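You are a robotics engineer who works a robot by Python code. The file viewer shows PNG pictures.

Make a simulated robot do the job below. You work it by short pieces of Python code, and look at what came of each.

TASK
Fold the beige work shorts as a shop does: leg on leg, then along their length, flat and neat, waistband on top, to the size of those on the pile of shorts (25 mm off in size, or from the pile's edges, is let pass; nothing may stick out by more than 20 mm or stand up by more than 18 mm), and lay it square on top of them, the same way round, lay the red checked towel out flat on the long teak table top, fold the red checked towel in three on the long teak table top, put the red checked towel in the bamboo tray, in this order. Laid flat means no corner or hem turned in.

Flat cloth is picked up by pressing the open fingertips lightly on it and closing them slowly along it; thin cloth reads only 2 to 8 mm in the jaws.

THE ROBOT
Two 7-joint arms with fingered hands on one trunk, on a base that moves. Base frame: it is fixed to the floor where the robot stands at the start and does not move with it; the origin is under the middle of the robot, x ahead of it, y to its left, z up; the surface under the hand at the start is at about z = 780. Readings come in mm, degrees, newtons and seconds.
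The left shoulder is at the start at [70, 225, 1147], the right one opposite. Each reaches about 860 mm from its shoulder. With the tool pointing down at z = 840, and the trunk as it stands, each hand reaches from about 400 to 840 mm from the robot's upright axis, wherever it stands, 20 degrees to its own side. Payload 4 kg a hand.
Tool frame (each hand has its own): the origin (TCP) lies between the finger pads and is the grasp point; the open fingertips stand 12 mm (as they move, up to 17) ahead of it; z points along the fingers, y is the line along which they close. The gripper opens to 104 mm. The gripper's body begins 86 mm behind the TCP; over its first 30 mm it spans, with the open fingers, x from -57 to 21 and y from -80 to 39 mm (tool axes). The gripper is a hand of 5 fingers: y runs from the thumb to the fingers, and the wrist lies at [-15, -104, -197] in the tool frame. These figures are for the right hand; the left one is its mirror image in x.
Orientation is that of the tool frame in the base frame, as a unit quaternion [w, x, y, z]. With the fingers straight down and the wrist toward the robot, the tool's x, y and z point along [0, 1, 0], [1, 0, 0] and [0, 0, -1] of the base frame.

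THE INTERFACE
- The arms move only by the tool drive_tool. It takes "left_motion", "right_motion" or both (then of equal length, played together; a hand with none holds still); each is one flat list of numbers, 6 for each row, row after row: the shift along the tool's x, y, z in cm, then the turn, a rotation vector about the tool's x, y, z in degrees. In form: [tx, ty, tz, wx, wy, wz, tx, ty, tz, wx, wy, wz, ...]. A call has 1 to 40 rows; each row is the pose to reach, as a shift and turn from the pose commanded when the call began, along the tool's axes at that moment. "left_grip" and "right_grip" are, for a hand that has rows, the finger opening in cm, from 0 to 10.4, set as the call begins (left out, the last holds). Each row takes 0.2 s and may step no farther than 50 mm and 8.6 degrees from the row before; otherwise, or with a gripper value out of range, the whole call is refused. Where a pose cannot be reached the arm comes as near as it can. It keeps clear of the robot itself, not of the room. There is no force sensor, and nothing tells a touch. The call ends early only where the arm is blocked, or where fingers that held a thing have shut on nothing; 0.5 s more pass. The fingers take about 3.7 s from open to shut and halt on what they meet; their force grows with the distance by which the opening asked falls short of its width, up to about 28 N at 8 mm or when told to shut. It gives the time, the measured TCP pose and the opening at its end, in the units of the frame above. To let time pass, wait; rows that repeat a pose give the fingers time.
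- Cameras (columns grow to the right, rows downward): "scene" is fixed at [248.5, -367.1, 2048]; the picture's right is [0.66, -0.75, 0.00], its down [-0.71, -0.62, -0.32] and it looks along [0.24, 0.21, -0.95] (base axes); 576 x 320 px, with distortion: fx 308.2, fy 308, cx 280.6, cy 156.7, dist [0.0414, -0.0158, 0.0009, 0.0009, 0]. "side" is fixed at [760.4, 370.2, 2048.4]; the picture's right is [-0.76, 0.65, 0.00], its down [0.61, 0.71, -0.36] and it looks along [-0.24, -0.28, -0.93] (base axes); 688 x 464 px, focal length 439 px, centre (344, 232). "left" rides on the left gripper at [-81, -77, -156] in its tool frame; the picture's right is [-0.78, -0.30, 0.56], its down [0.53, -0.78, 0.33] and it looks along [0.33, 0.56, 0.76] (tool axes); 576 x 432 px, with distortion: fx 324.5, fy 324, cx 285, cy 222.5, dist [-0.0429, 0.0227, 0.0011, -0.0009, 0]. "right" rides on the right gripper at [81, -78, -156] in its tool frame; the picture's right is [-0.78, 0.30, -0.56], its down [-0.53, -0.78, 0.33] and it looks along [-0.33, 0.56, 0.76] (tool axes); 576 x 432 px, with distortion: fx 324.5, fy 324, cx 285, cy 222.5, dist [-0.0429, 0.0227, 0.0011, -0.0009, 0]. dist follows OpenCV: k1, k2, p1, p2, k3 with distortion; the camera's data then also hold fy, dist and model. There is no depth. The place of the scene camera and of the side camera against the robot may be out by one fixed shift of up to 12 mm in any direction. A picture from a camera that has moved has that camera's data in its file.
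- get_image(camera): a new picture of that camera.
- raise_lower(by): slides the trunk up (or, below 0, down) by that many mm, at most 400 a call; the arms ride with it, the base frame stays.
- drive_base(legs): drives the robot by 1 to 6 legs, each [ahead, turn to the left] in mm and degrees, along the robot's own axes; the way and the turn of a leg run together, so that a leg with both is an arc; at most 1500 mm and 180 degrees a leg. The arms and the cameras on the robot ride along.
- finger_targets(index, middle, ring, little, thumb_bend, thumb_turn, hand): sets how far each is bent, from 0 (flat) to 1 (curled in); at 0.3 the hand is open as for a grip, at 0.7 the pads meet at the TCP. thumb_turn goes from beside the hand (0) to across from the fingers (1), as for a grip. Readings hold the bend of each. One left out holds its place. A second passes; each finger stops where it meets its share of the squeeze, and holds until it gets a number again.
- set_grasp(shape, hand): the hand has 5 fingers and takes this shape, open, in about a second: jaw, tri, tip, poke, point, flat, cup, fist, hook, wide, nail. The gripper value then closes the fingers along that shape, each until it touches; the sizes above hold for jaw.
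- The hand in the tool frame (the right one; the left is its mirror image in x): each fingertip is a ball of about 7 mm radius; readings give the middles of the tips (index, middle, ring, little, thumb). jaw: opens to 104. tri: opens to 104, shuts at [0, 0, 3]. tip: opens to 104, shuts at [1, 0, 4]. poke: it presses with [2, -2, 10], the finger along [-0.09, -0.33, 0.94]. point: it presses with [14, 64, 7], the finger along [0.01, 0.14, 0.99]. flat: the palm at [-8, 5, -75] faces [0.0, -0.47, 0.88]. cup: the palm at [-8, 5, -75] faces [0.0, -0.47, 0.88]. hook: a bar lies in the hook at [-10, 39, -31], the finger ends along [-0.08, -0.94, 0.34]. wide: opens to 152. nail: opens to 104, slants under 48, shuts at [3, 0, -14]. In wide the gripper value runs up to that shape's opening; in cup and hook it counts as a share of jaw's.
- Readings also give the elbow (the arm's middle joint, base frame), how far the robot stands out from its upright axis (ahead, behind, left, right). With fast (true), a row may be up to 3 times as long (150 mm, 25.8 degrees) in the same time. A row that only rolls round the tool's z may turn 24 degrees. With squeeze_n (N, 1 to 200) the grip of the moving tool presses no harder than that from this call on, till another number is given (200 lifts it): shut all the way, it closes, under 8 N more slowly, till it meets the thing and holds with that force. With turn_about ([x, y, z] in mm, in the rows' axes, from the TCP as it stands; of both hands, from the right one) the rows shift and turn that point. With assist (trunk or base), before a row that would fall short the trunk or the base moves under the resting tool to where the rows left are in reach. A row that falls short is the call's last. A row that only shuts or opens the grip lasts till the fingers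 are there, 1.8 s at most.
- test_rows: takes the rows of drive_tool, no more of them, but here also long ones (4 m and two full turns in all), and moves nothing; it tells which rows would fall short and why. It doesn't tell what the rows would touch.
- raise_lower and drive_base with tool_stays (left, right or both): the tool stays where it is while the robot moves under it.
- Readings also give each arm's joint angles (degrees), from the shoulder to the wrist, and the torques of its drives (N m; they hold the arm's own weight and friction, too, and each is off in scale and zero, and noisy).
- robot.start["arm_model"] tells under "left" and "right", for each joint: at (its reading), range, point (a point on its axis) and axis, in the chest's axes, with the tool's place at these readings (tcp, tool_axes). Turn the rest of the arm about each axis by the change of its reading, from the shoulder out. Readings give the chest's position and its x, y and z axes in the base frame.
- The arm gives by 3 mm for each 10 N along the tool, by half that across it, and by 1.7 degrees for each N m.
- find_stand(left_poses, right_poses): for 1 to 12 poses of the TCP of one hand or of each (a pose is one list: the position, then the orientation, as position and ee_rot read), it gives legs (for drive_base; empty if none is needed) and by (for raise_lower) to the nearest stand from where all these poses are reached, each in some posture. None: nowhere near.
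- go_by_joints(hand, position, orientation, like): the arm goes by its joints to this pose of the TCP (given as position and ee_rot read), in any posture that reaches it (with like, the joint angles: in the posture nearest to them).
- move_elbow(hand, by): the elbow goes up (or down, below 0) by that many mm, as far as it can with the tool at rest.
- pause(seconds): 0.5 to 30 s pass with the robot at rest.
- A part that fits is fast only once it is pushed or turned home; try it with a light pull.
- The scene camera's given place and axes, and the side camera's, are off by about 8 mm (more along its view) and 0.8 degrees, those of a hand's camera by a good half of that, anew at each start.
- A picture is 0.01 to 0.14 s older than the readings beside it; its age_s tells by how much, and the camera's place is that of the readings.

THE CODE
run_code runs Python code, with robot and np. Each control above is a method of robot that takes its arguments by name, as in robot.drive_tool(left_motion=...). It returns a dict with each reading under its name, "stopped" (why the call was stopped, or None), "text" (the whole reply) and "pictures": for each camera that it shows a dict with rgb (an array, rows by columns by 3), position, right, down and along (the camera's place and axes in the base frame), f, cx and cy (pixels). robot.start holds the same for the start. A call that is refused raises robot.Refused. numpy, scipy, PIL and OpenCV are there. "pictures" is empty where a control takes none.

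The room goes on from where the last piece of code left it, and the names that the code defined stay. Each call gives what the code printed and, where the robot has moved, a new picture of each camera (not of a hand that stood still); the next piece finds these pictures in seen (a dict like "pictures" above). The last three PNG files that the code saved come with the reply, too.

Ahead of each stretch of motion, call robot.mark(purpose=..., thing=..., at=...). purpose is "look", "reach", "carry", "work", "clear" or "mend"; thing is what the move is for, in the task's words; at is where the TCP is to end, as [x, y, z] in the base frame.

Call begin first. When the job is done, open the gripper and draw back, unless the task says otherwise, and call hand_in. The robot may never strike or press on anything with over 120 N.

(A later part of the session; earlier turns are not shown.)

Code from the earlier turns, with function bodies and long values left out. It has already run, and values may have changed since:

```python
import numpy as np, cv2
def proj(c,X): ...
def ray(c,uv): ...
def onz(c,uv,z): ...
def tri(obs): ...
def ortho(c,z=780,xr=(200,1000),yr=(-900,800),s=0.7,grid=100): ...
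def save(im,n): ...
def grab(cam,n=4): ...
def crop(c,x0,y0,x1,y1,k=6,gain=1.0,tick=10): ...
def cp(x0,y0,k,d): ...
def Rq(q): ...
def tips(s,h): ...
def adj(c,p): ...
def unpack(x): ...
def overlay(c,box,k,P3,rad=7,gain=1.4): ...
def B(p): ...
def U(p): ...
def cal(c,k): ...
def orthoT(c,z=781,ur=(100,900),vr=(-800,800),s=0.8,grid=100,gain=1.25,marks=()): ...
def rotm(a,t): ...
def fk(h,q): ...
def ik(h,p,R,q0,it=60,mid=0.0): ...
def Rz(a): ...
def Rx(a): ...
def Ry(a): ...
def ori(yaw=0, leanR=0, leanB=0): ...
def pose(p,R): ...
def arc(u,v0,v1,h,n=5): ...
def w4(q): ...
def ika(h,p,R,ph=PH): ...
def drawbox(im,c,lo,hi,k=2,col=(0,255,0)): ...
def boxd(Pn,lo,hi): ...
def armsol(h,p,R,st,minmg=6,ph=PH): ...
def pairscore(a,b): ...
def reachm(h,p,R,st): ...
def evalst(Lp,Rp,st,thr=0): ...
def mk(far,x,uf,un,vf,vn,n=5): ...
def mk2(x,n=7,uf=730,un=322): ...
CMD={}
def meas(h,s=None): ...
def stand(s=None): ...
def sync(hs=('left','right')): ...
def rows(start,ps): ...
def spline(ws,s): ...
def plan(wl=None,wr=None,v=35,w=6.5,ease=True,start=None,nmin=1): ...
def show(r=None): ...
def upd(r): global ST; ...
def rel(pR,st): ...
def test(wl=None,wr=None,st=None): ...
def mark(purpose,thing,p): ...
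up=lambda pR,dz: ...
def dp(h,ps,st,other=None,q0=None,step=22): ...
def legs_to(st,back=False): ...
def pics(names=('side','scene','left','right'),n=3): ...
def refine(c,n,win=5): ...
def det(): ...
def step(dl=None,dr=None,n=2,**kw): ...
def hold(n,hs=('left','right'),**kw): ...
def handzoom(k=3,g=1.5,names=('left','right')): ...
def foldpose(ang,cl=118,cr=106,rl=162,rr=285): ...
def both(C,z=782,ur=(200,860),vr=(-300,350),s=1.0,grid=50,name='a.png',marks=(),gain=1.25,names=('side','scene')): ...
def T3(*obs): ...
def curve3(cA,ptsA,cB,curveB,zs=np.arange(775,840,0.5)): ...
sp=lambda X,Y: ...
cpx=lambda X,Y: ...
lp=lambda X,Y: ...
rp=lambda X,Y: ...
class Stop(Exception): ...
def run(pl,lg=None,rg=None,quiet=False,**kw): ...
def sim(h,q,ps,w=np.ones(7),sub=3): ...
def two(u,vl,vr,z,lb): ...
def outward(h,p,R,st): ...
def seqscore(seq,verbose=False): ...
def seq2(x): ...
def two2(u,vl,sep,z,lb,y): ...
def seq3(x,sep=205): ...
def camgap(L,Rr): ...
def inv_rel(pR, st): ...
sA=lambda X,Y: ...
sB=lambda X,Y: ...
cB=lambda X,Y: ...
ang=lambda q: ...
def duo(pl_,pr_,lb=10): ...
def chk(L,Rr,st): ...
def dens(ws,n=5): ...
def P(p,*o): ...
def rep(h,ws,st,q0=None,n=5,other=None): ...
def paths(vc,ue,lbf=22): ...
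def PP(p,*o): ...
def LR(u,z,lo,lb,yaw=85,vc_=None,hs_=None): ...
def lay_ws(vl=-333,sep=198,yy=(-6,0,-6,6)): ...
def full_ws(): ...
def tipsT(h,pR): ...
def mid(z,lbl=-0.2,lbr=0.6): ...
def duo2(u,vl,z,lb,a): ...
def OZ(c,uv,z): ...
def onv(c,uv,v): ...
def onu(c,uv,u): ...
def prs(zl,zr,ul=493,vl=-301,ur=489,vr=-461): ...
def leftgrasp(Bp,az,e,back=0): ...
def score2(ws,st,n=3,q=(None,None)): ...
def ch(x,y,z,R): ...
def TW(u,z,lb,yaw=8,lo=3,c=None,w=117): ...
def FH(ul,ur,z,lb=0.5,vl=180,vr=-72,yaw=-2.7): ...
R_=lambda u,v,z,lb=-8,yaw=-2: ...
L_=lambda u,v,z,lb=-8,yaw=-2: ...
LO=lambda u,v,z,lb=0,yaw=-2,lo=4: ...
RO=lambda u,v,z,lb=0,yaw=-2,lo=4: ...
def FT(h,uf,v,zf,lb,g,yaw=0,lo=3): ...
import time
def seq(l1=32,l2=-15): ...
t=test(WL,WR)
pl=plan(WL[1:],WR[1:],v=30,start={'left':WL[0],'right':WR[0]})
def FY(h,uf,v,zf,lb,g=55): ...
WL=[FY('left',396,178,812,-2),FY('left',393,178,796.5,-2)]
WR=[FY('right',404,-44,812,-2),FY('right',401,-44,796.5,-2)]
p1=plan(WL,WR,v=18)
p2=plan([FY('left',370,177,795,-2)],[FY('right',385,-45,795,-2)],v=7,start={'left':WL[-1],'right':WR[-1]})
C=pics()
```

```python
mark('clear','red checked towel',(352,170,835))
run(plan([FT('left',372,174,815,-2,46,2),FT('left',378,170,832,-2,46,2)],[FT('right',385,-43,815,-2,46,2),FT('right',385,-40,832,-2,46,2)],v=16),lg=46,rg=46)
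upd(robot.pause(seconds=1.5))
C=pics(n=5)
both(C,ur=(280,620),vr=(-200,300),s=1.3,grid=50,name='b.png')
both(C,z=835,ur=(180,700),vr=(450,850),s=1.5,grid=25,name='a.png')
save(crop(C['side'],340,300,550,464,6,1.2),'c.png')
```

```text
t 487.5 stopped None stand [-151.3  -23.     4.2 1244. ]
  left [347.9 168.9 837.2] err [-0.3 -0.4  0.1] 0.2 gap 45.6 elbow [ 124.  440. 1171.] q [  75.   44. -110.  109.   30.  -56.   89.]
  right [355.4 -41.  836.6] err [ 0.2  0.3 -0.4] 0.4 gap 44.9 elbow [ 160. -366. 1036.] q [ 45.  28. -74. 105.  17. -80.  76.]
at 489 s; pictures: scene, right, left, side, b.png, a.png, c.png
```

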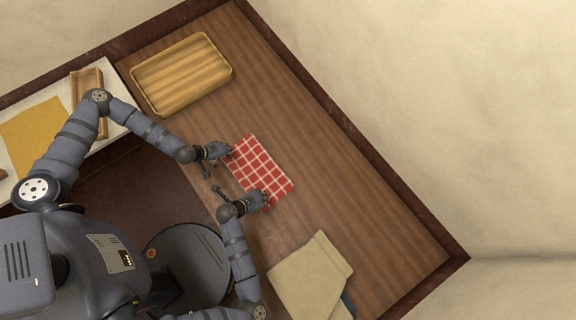

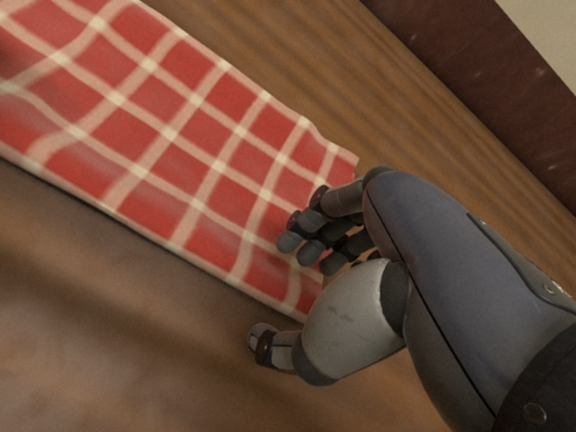

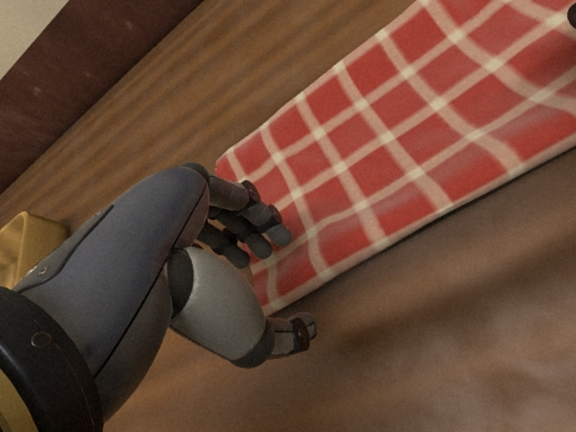

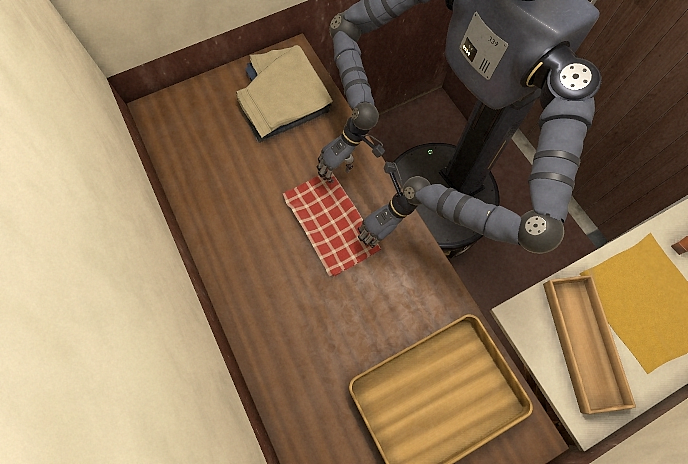

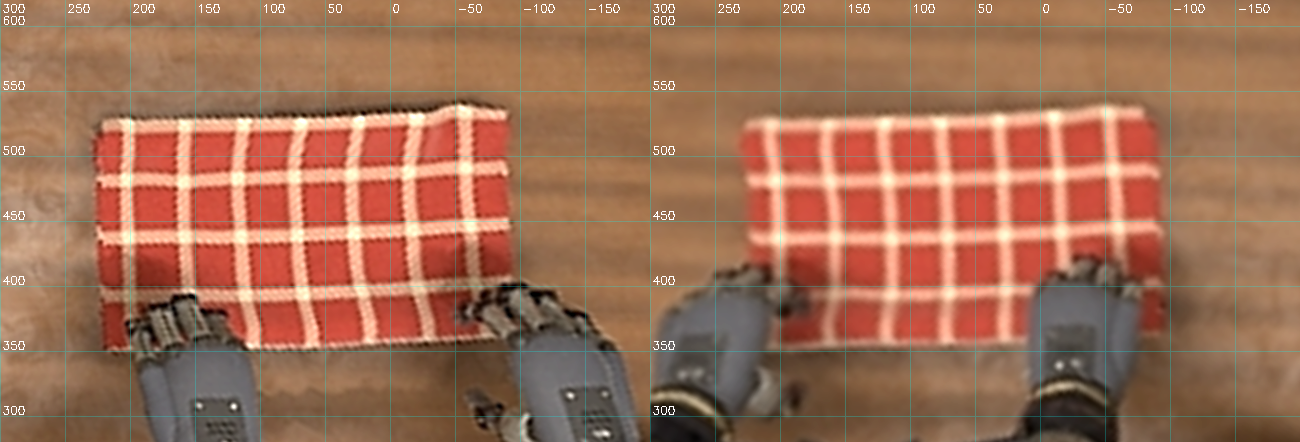

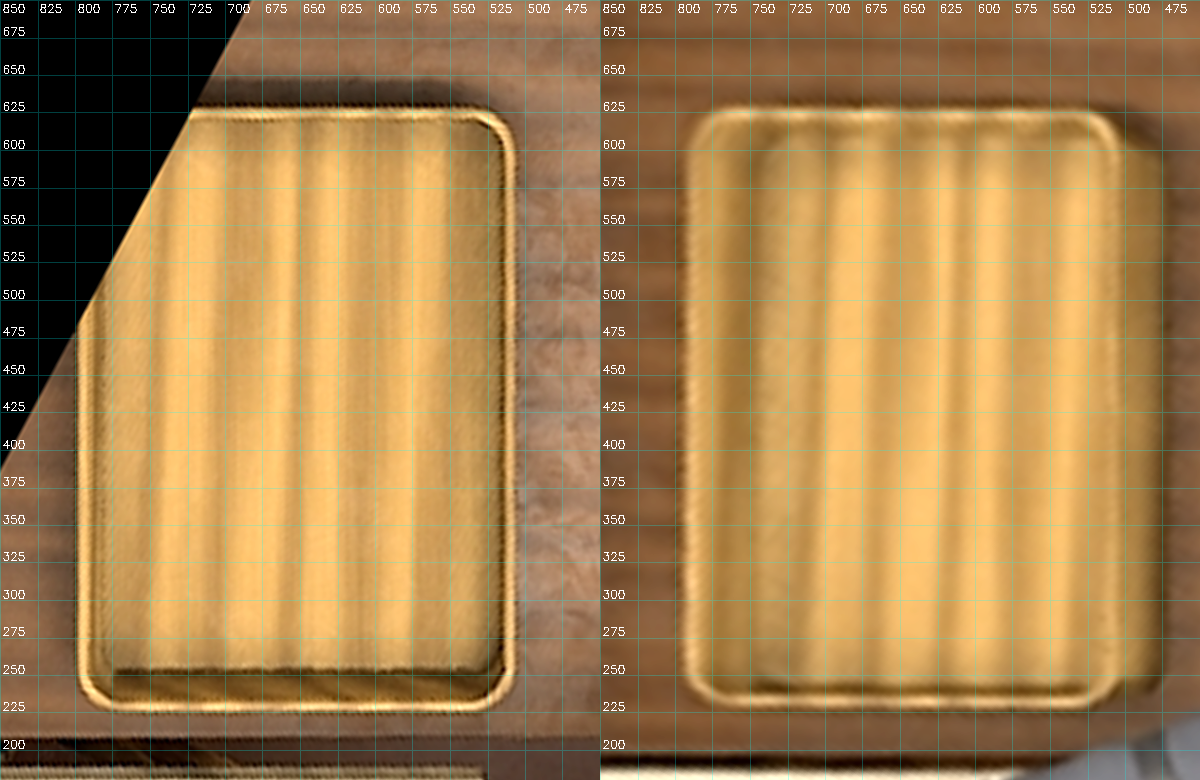

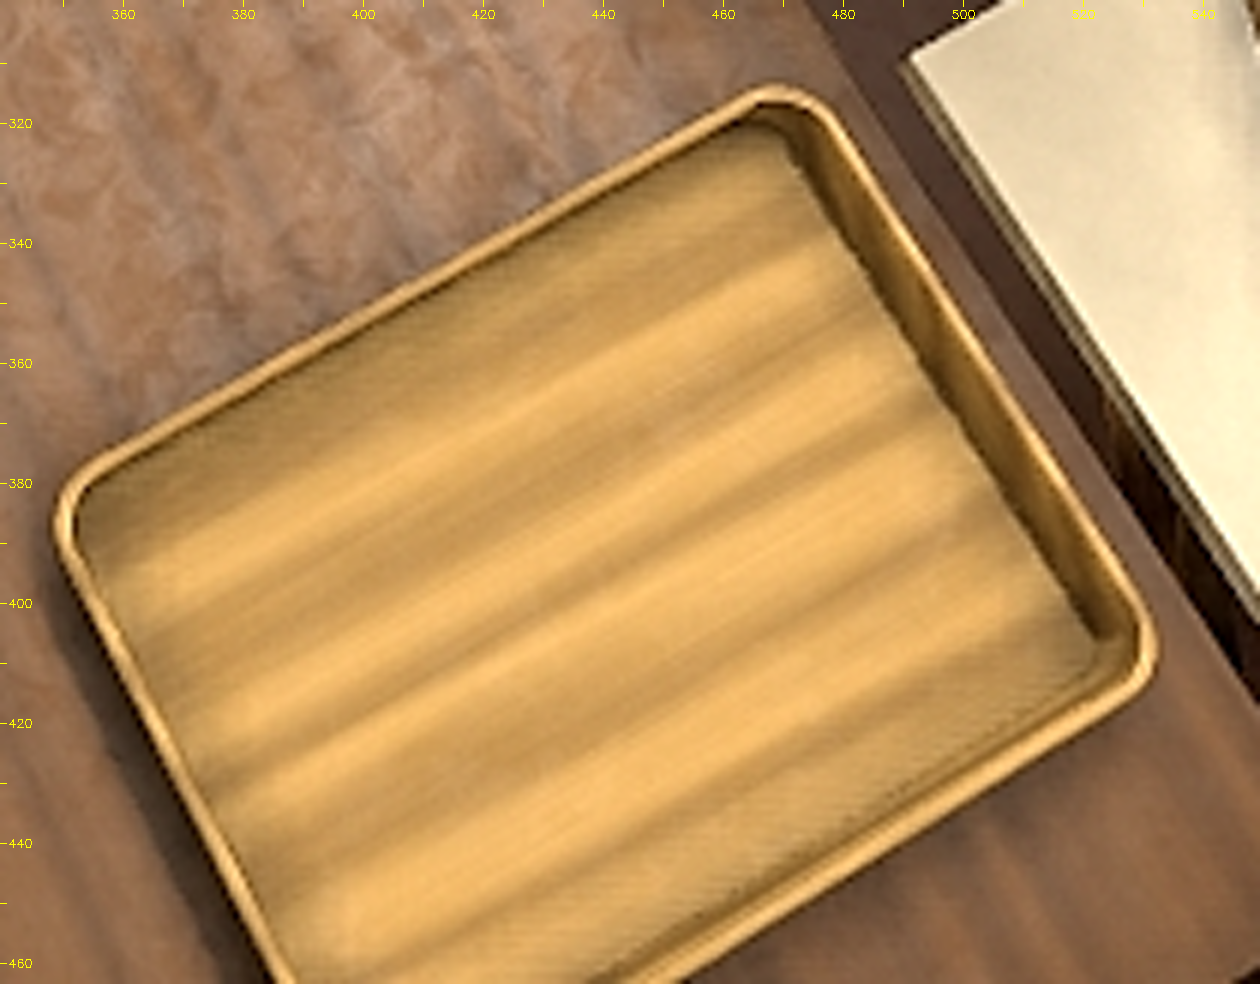

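```python
def DU(u,v,z,a,lb,sep=210,lo=3):
    c=np.array([u,v,z],float); e=Rz(a)@np.array([0,sep/2,0])
    return (c+e,Rz(a)@Ry(-lb)@ori(0,-lo,0)),(c-e,Rz(a)@Ry(-lb)@ori(0,lo,0))
def arc_to(L,dphi,st0=None):
    s=stand() if st0 is None else st0; ph=np.radians(s[2]); d=np.radians(dphi)
    ch=L*(np.sin(d/2)/(d/2) if abs(d)>1e-6 else 1)
    return np.array([s[0]+ch*np.cos(ph+d/2),s[1]+ch*np.sin(ph+d/2),s[2]+dphi,s[3]])
WT=[DU(427,720,1040,90,10),DU(427,745,965,90,10),DU(427,598,806,90,10),DU(427,590,880,90,0)]
t0=time.time(); out=[]
for dphi in (50,60,70,80,90):
    for L in (240,270,300,330):
        for z in (1160,1245):
            st=arc_to(L,dphi); st[3]=z
            if st[0]>66 or st[1]>235: continue
            rm=min(reachm(h,*w[i],st) for w in WT for i,h in enumerate(('left','right')))
            if rm>0: print(dphi,L,st.round(0),score2(WT,st,n=4))
print(time.time()-t0)
```

```text
60 240 [  38.  106.   64. 1160.] (51, 15, 23)
60 240 [  38.  106.   64. 1245.] (40, 15, 14)
60 270 [  62.  122.   64. 1160.] (55, 15, 48)
60 270 [  62.  122.   64. 1245.] (46, 15, 39)
70 240 [  24.  119.   74. 1160.] (25, 15, 39)
70 240 [  24.  119.   74. 1245.] (13, 15, 30)
70 270 [  45.  137.   74. 1160.] (30, 15, 67)
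70 270 [  45.  137.   74. 1245.] (19, 15, 58)
80 270 [  27.  150.   84. 1160.] (-99, 86, 23)
80 270 [  27.  150.   84. 1245.] (-99, 86, 15)
80 300 [  47.  169.   84. 1160.] (-99, 86, 51)
80 300 [  47.  169.   84. 1245.] (-99, 86, 42)
90 300 [  25.  181.   94. 1160.] (-99, 86, 7)
90 330 [  43.  202.   94. 1160.] (-99, 78, 33)
90 330 [  43.  202.   94. 1245.] (-99, 86, 24)
0.7735414505004883
at 489 s; pictures: none, as the robot has not moved
```

```python
mark('reach','red checked towel',(368,170,796))
UL,UR=376,383
WL=[FT('left',UL+1,170,812,3,42,2),FT('left',UL,170,793.3,5,42,2)]; WR=[FT('right',UR+1,-40,812,3,42,2),FT('right',UR,-40,793.3,5,42,2)]
run(plan(WL,WR,v=16),lg=42,rg=42)
print(tipsT('left',meas('left'))[[0,1,2,4]],tipsT('right',meas('right'))[[0,1,2,4]])
C=handzoom(g=1.3)
```

```text
t 490.2 stopped None stand [-151.5  -23.1    4.2 1245.2]
  left [348.5 168.8 795.2] err [ 0.7 -0.3  0.3] 0.2 gap 40.9 elbow [ 112.  435. 1133.] q [  65.   44. -108.  106.   11.  -55.   98.]
  right [355.1 -40.8 794.3] err [ 0.3  0.3 -0.5] 0.2 gap 42.4 elbow [ 143. -364. 1018.] q [ 40.  28. -78. 102.   4. -73.  82.]
[[377.6 163.8 794.2]
 [376.2 180.7 792.7]
 [375.4 198.1 796. ]
 [320.3 167.  789.3]] [[383.2 -33.8 793.1]
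 [384.  -51.3 792.7]
 [383.9 -66.8 795.4]
 [326.1 -41.8 788.5]]
at 490 s; pictures: scene, right, left, side, h.png
```

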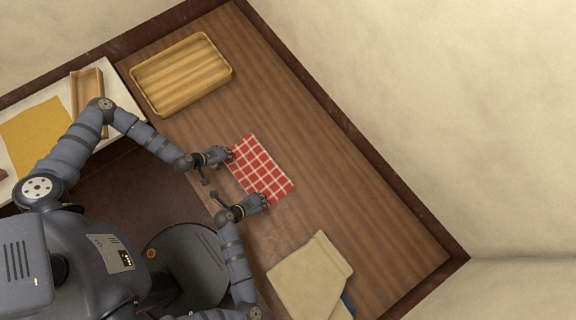

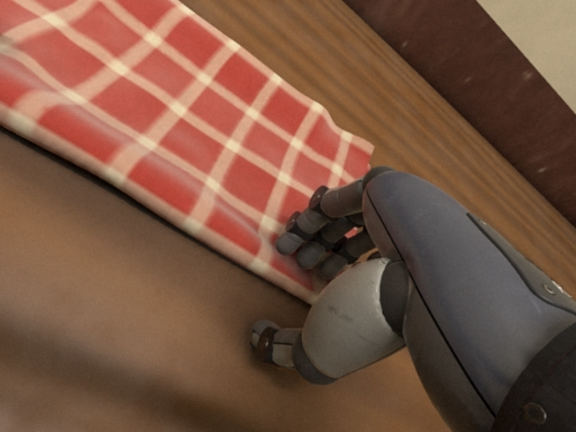

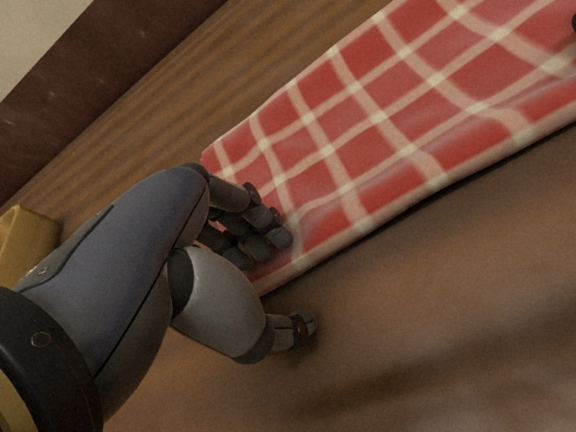

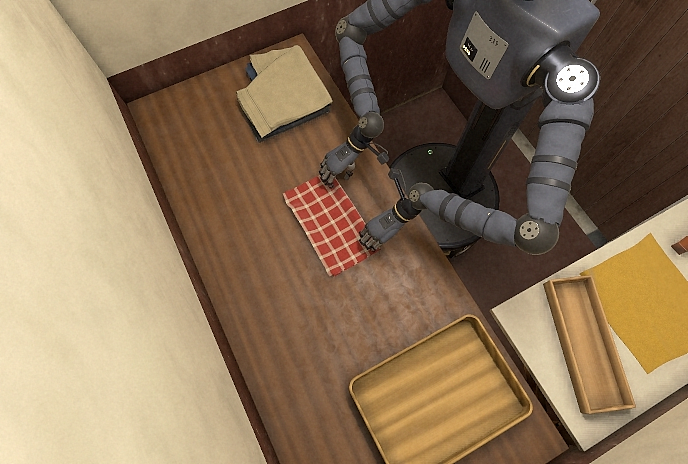

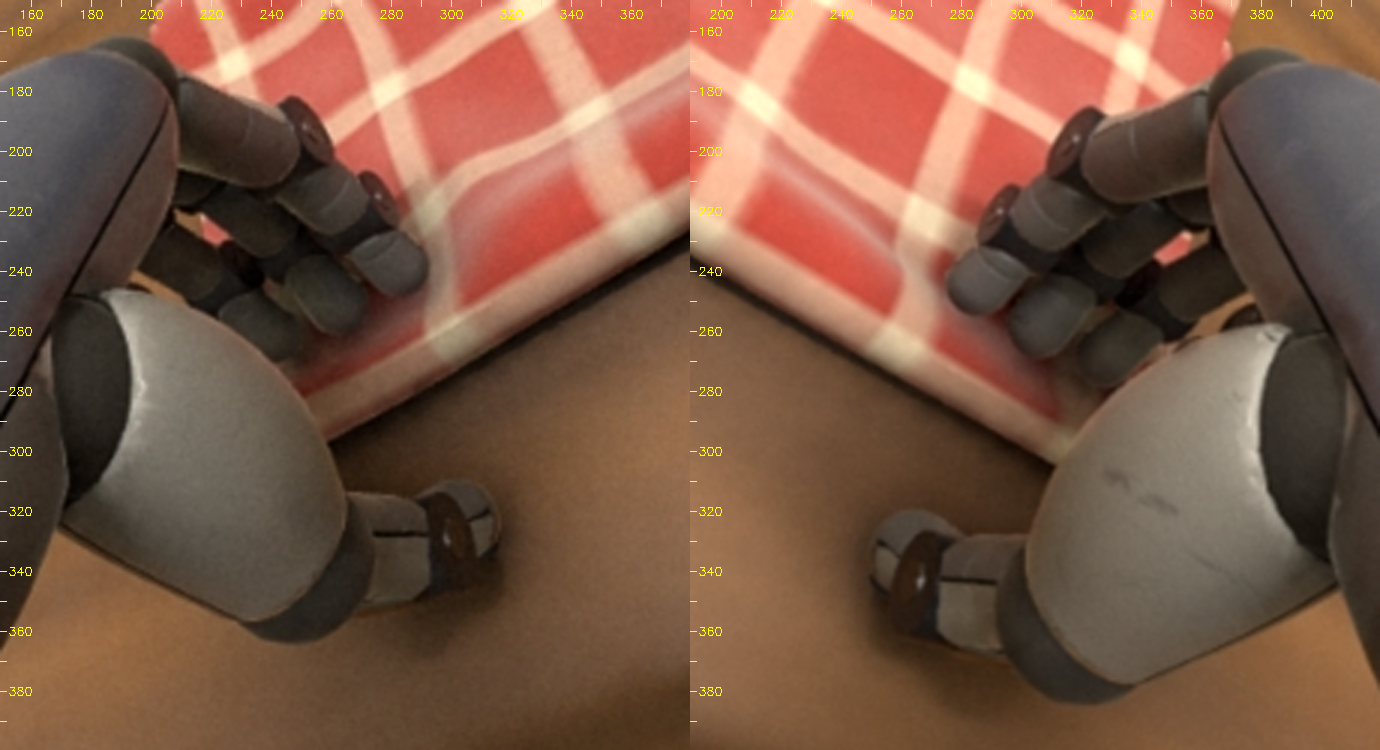

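```python
gs=[38,32.5,27,21.5,16,10.5,6,4,4,4]; lbs=[4,4,4.5,5,6,7,8,9,9,9]
run({'left':[FT('left',UL,170,791.5,lb,g,2) for g,lb in zip(gs,lbs)],'right':[FT('right',UR,-40,791.8,lb,g,2) for g,lb in zip(gs,lbs)]},lg=0,rg=0)
det(); print(tipsT('left',meas('left'))[[0,1,2,4]],tipsT('right',meas('right'))[[0,1,2,4]])
C=handzoom(g=1.3); C=pics(); both(C,ur=(280,620),vr=(-200,300),s=1.3,grid=50,name='b.png')
```

```text
t 492.7 stopped None stand [-151.8  -23.3    4.2 1245.2]
  left [365.9 168.8 795.1] err [-0.6 -1.   1. ] 0.4 gap 0.0 elbow [ 115.  432. 1129.] q [  64.   43. -108.  103.    6.  -54.  101.]
  right [373.2 -40.1 794.7] err [-0.3  0.3  0.4] 0.2 gap 0.0 elbow [ 142. -359. 1016.] q [ 40.  27. -78.  99.  -0. -72.  83.]
   left [[-7.2, 4.4, 4.6], [13.4, 2.7, 4.9], [28.5, 1.2, 0.4], [1.5, -7.7, 3.5]] [12.23, 2.67, 7.68, 0.83, -0.69, -0.74, -0.15]
   right [[7.4, 2.8, 4.0], [-11.8, 0.9, 3.7], [-27.2, -0.3, 1.2], [0.1, -8.7, 2.6]] [9.36, 1.97, 5.2, 4.99, -0.73, -0.43, -0.04]
[[371.1 161.5 791.6]
 [368.9 182.  789.9]
 [366.3 197.3 793.2]
 [358.8 169.8 790.4]] [[376.4 -32.5 791.5]
 [375.1 -51.7 790.7]
 [374.  -67.2 792.3]
 [365.1 -40.1 790.8]]
at 493 s; pictures: scene, right, left, side, h.png, b.png
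```

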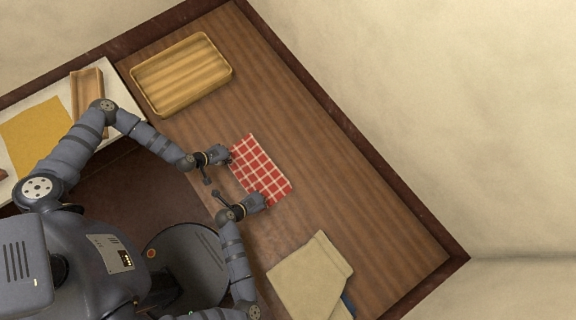

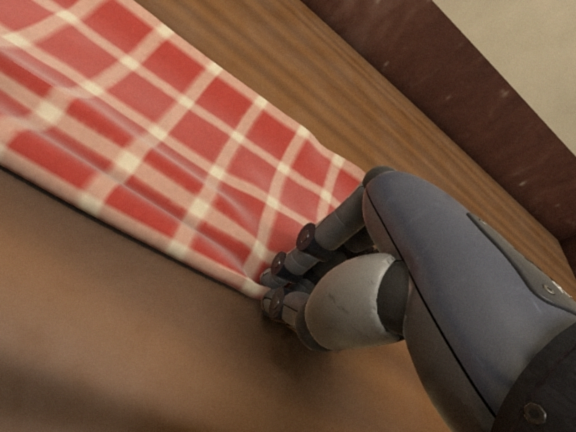

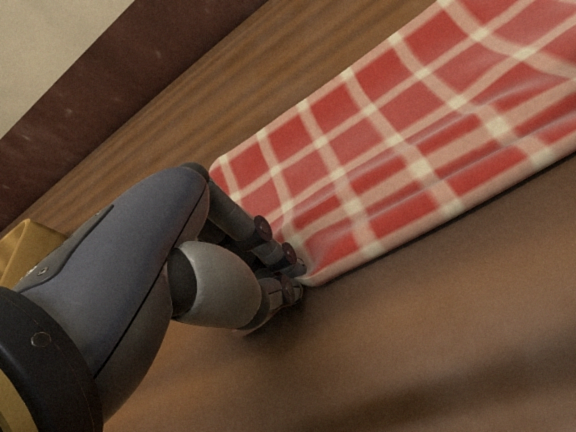

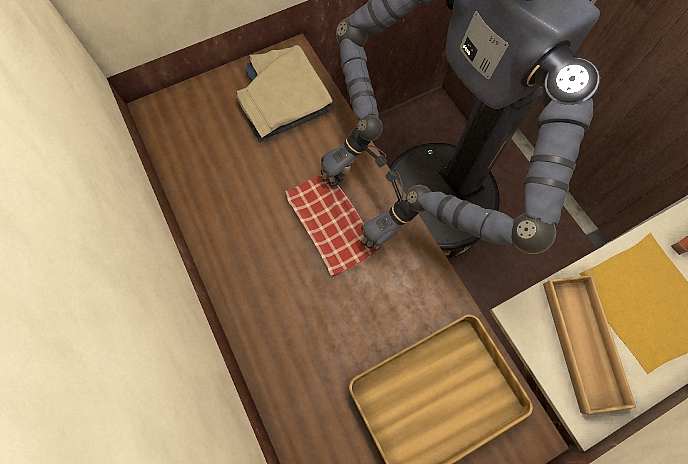

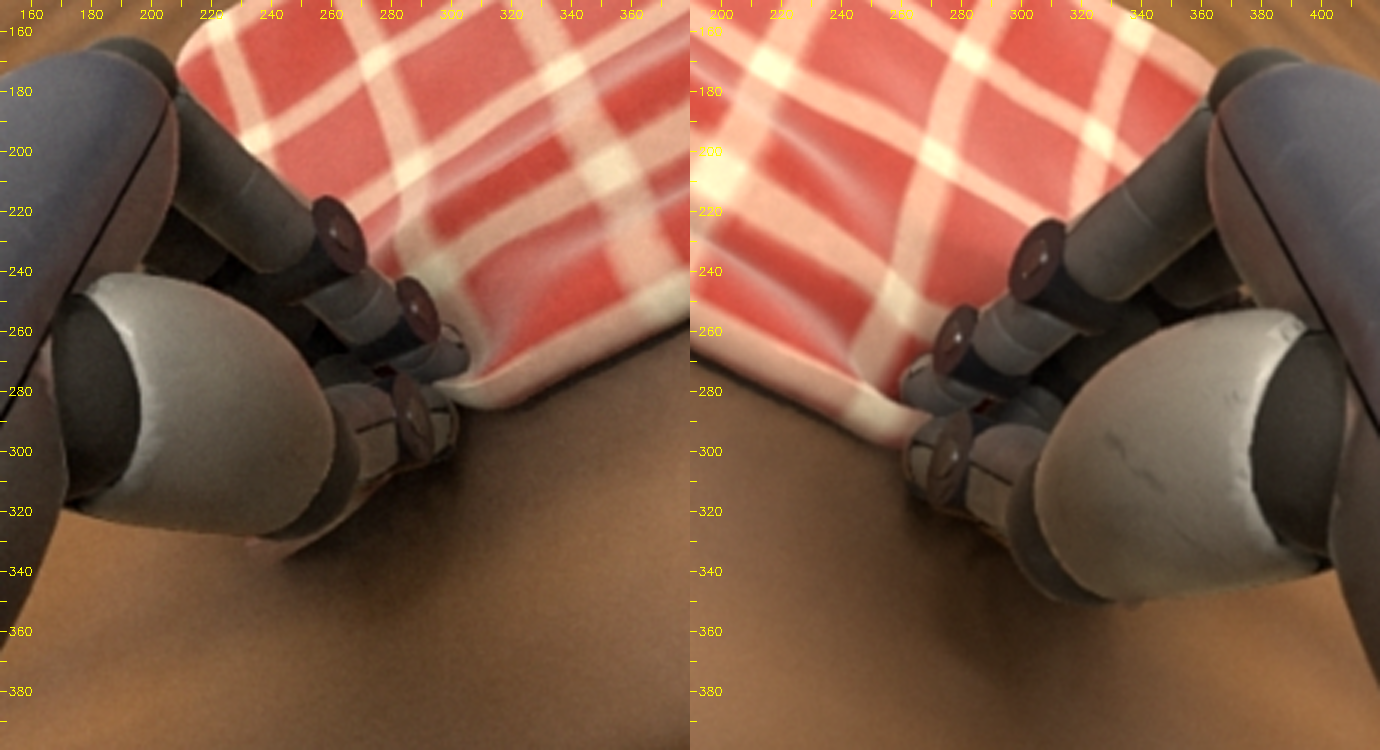

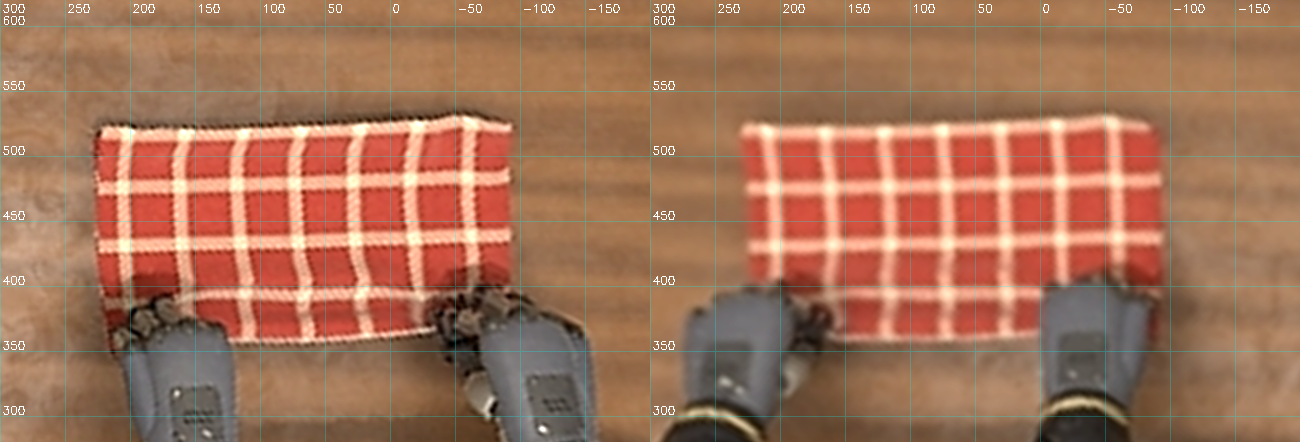

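```python
mark('carry','red checked towel',(322,598,806))
c0=(CMD['left'][0]+CMD['right'][0])/2; print(c0,np.linalg.norm(CMD['left'][0]-CMD['right'][0]))
W=[DU(c0[0]+2,c0[1],815,2,10),DU(c0[0]+8,c0[1],850,2,10)]
run(plan([w[0] for w in W],[w[1] for w in W],v=16))
det()
C=handzoom(g=1.4)
```

```text
[370.   64.7 794.2] 210.38291028300463
t 494.2 stopped None stand [-151.1  -23.1    4.2 1244.4]
  left [374.6 168.9 850.3] err [ 0.3 -0.7  0.3] 0.4 gap 0.0 elbow [ 116.  443. 1157.] q [  71.   45. -108.  110.   12.  -58.   97.]
  right [381.8 -40.1 849.3] err [ 0.1  0.1 -0.7] 0.3 gap 0.0 elbow [ 157. -368. 1033.] q [ 44.  29. -76. 106.   4. -77.  81.]
   left [[-6.8, 2.9, 4.1], [12.9, 2.9, 4.5], [28.5, 1.2, 0.4], [1.8, -4.7, 3.2]] [13.36, 2.43, 8.73, 1.82, -0.84, -0.73, -0.09]
   right [[6.5, 4.3, 5.3], [-12.5, 0.1, 3.8], [-27.2, -0.3, 1.2], [1.3, -6.1, 0.8]] [10.18, 2.6, 6.36, 4.81, -1.12, -0.28, -0.07]
at 494 s; pictures: scene, right, left, side, h.png
```

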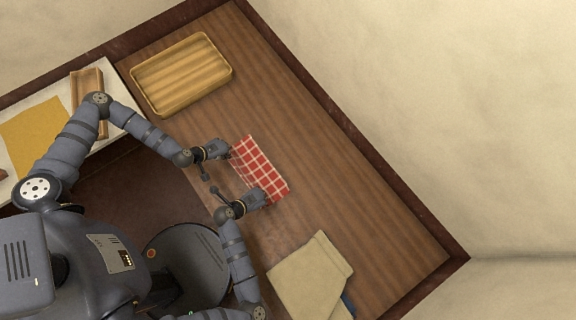

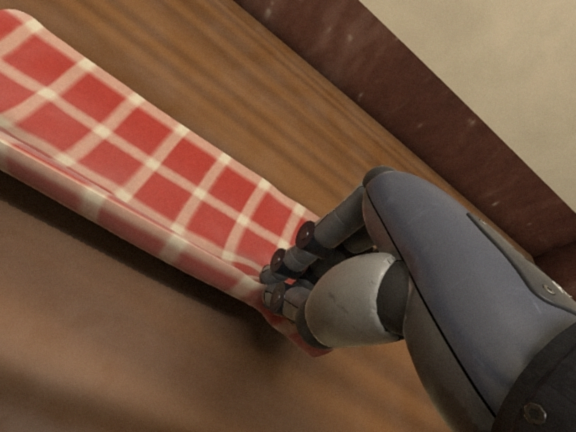

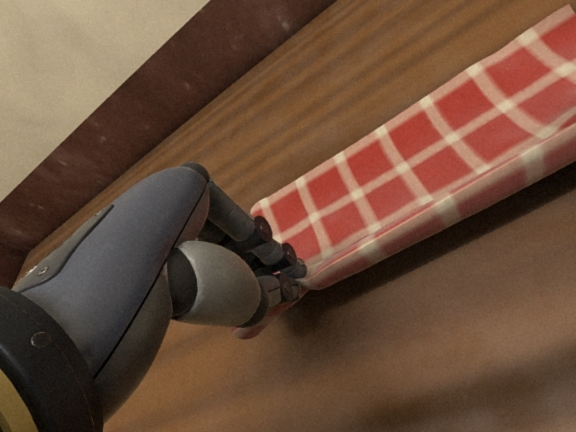

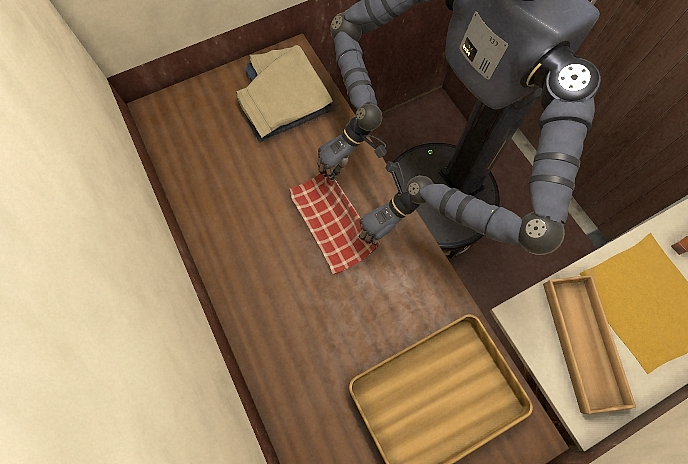

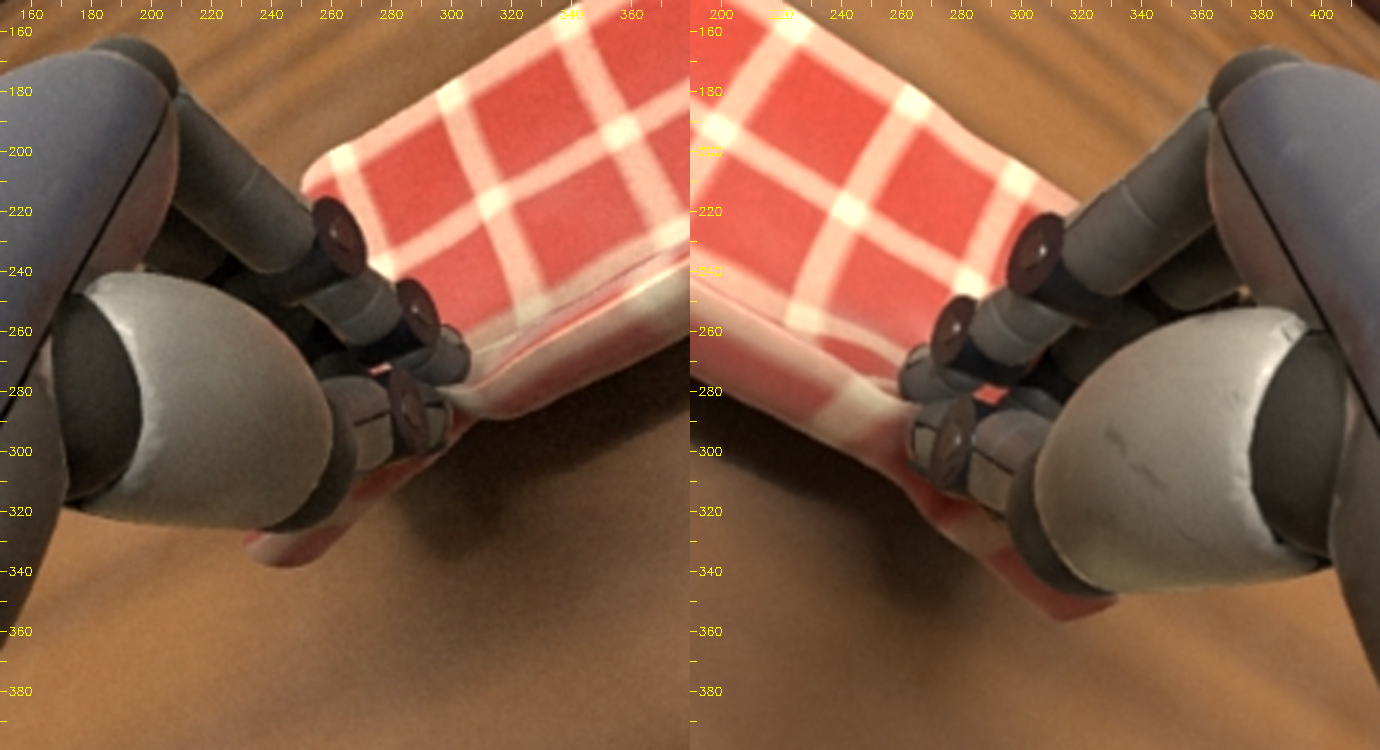

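```python
W=[DU(392,65,905,2,10),DU(405,65,965,2,10),DU(408,65,1000,2,10)]
run(plan([w[0] for w in W],[w[1] for w in W],v=20))
det()
C=pics(n=4); save(np.hstack([crop(C['side'],280,140,420,290,5,1.3),crop(C['scene'],190,110,330,260,5,1.3)]),'a.png')
save(np.hstack([crop(C['left'],200,150,576,432,2,1.5),crop(C['right'],0,150,376,432,2,1.5)]),'b.png')
```

```text
t 496.5 stopped None stand [-151.1  -23.1    4.2 1244.7]
  left [404.7 168.9 999.9] err [ 0.4 -1.  -0.1] 0.4 gap 0.0 elbow [ 120.  455. 1236.] q [  89.   48. -102.  116.   37.  -64.   84.]
  right [ 411.9  -39.9 1000. ] err [ 0.3  0.  -0. ] 0.3 gap 0.0 elbow [ 205. -362. 1095.] q [ 59.  28. -67. 113.  22. -90.  72.]
   left [[-6.8, 2.9, 4.1], [12.9, 2.9, 4.5], [28.5, 1.2, 0.4], [1.8, -4.7, 3.2]] [14.79, 0.8, 9.27, 0.44, -0.88, -0.33, -0.17]
   right [[8.4, 3.7, 4.8], [-11.8, -0.9, 4.4], [-27.2, -0.3, 1.2], [0.6, -4.7, 1.6]] [10.99, 2.11, 6.86, 3.59, -1.15, -0.03, -0.05]
at 499 s; pictures: scene, right, left, side, a.png, b.png
```

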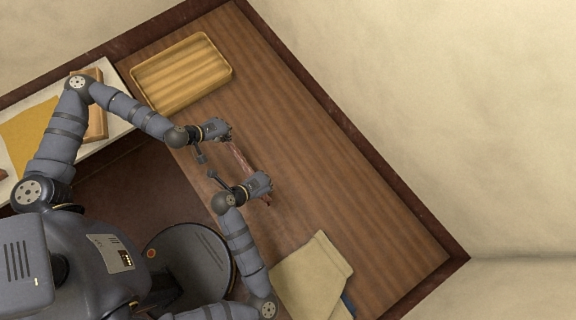

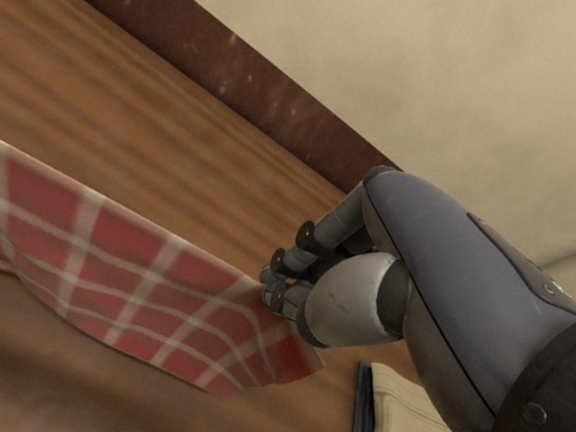

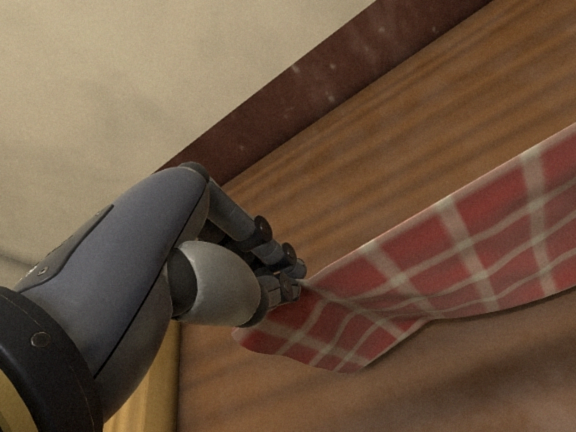

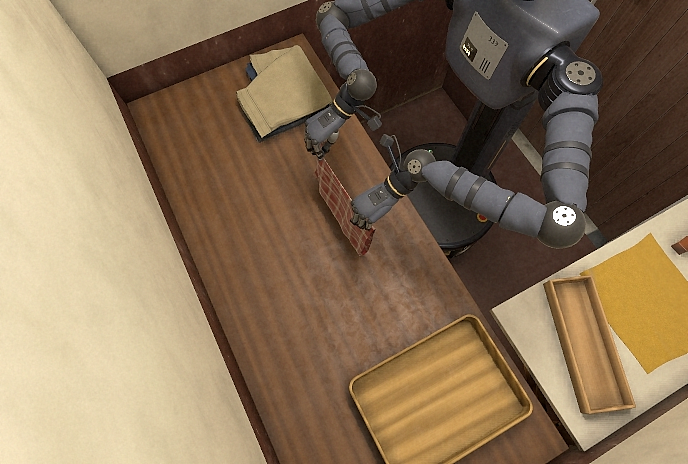

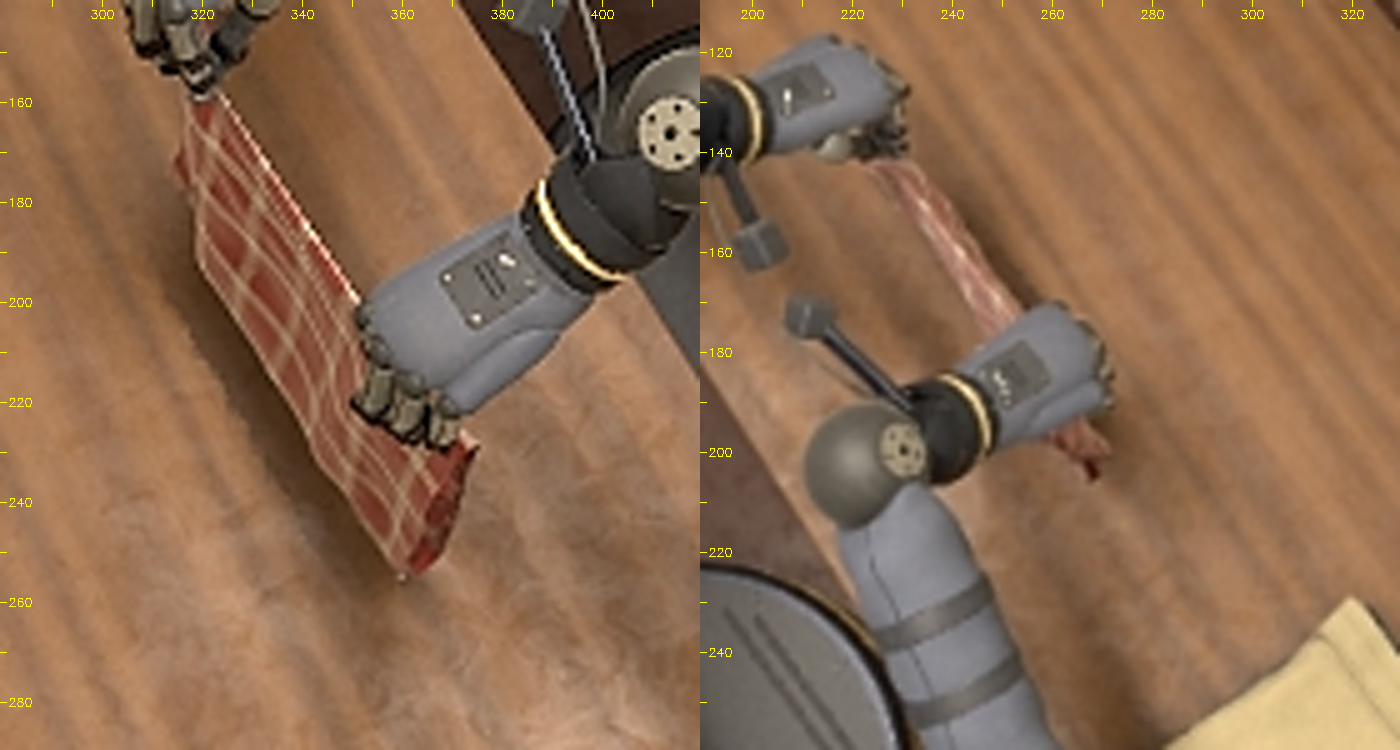

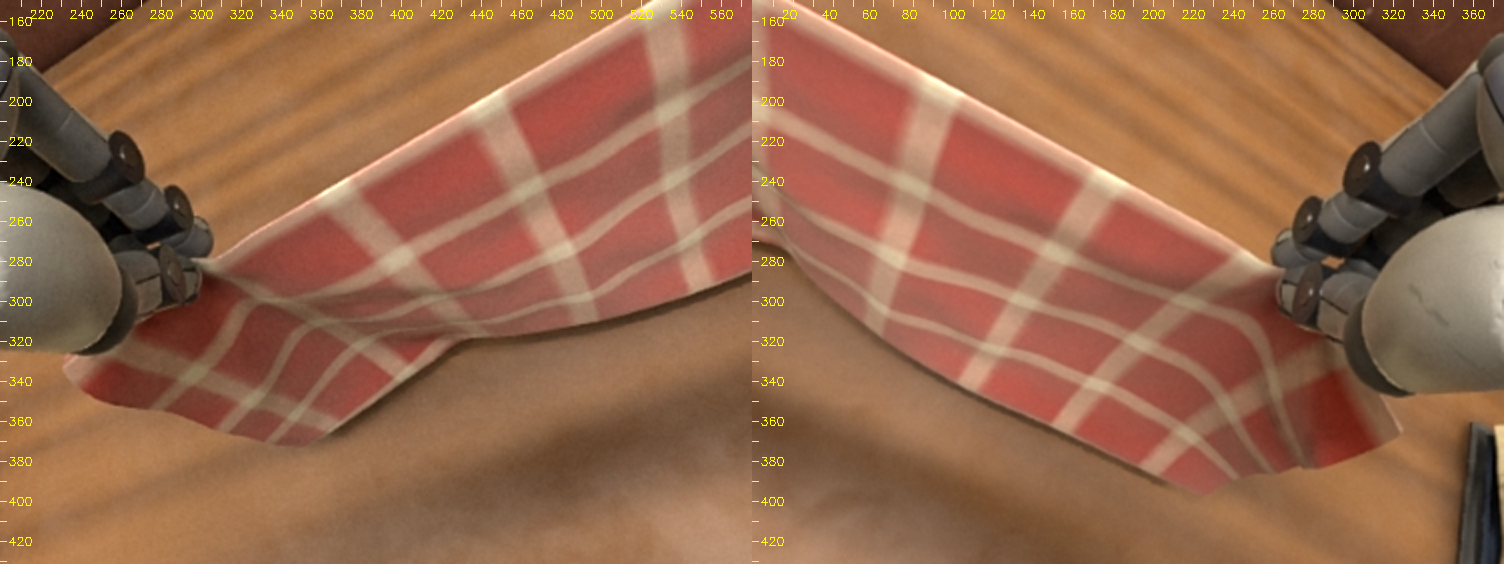

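```python
W=[DU(425,58,1040,3,10),DU(465,45,1072,6,10)]
t=test([w[0] for w in W],[w[1] for w in W]); assert 'short' not in t
run(plan([w[0] for w in W],[w[1] for w in W],v=22))
upd(robot.drive_base(legs=[[270,60]])); sync(); show(); det()
C=pics(n=3); save(np.hstack([C['left']['rgb'],C['right']['rgb']]),'a.png')
```

```text
every row is in reach
left fingertips at the last pose, as now bent (base frame): [[480.0, 32.0, 1069.0], [482.0, 52.0, 1068.0], [481.0, 68.0, 1071.0], [482.0, 83.0, 1082.0], [473.0, 42.0, 1069.0]]
right fingertips at the last pose, as now bent (base frame): [[456.0, -160.0, 1068.0], [448.0, -179.0, 1067.0], [446.0, -194.0, 1069.0], [444.0, -210.0, 1081.0], [445.0, -166.0, 1069.0]]
t 500.2 stopped None stand [-151.2  -23.2    4.2 1249.1]
  left [ 454.8  148.1 1072.5] err [ 0.8 -1.3  0.5] 0.5 gap 0.0 elbow [ 152.  421. 1270.] q [ 95.  40. -96. 106.  48. -69.  79.]
  right [ 476.4  -59.4 1072. ] err [ 0.5  0.  -0. ] 0.4 gap 0.0 elbow [ 223. -364. 1139.] q [ 66.  28. -60. 102.  33. -85.  58.]
t 503.9 stopped None stand [  58.   120.9   65.4 1249.1]
  left [ 198.9  734.5 1072.4] err [0. 0. 0.] 0.0 gap 0.0 elbow [-186.  601. 1269.] q [ 95.  40. -96. 106.  48. -69.  79.]
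  right [ 390.5  653.9 1071.9] err [0. 0. 0.] 0.0 gap 0.0 elbow [ 536.  285. 1138.] q [ 66.  28. -60. 103.  33. -85.  58.]
   left [[-6.8, 2.9, 4.1], [12.9, 2.9, 4.5], [28.5, 1.2, 0.4], [1.8, -4.7, 3.2]] [16.3, 0.26, 9.05, -0.81, -1.16, -0.59, -0.1]
   right [[7.5, 3.5, 4.6], [-11.6, 0.7, 3.9], [-27.2, -0.3, 1.2], [-0.4, -3.7, 2.1]] [12.63, 3.98, 7.03, 2.88, -1.28, 0.16, -0.08]
at 505 s; pictures: scene, right, left, side, a.png
```

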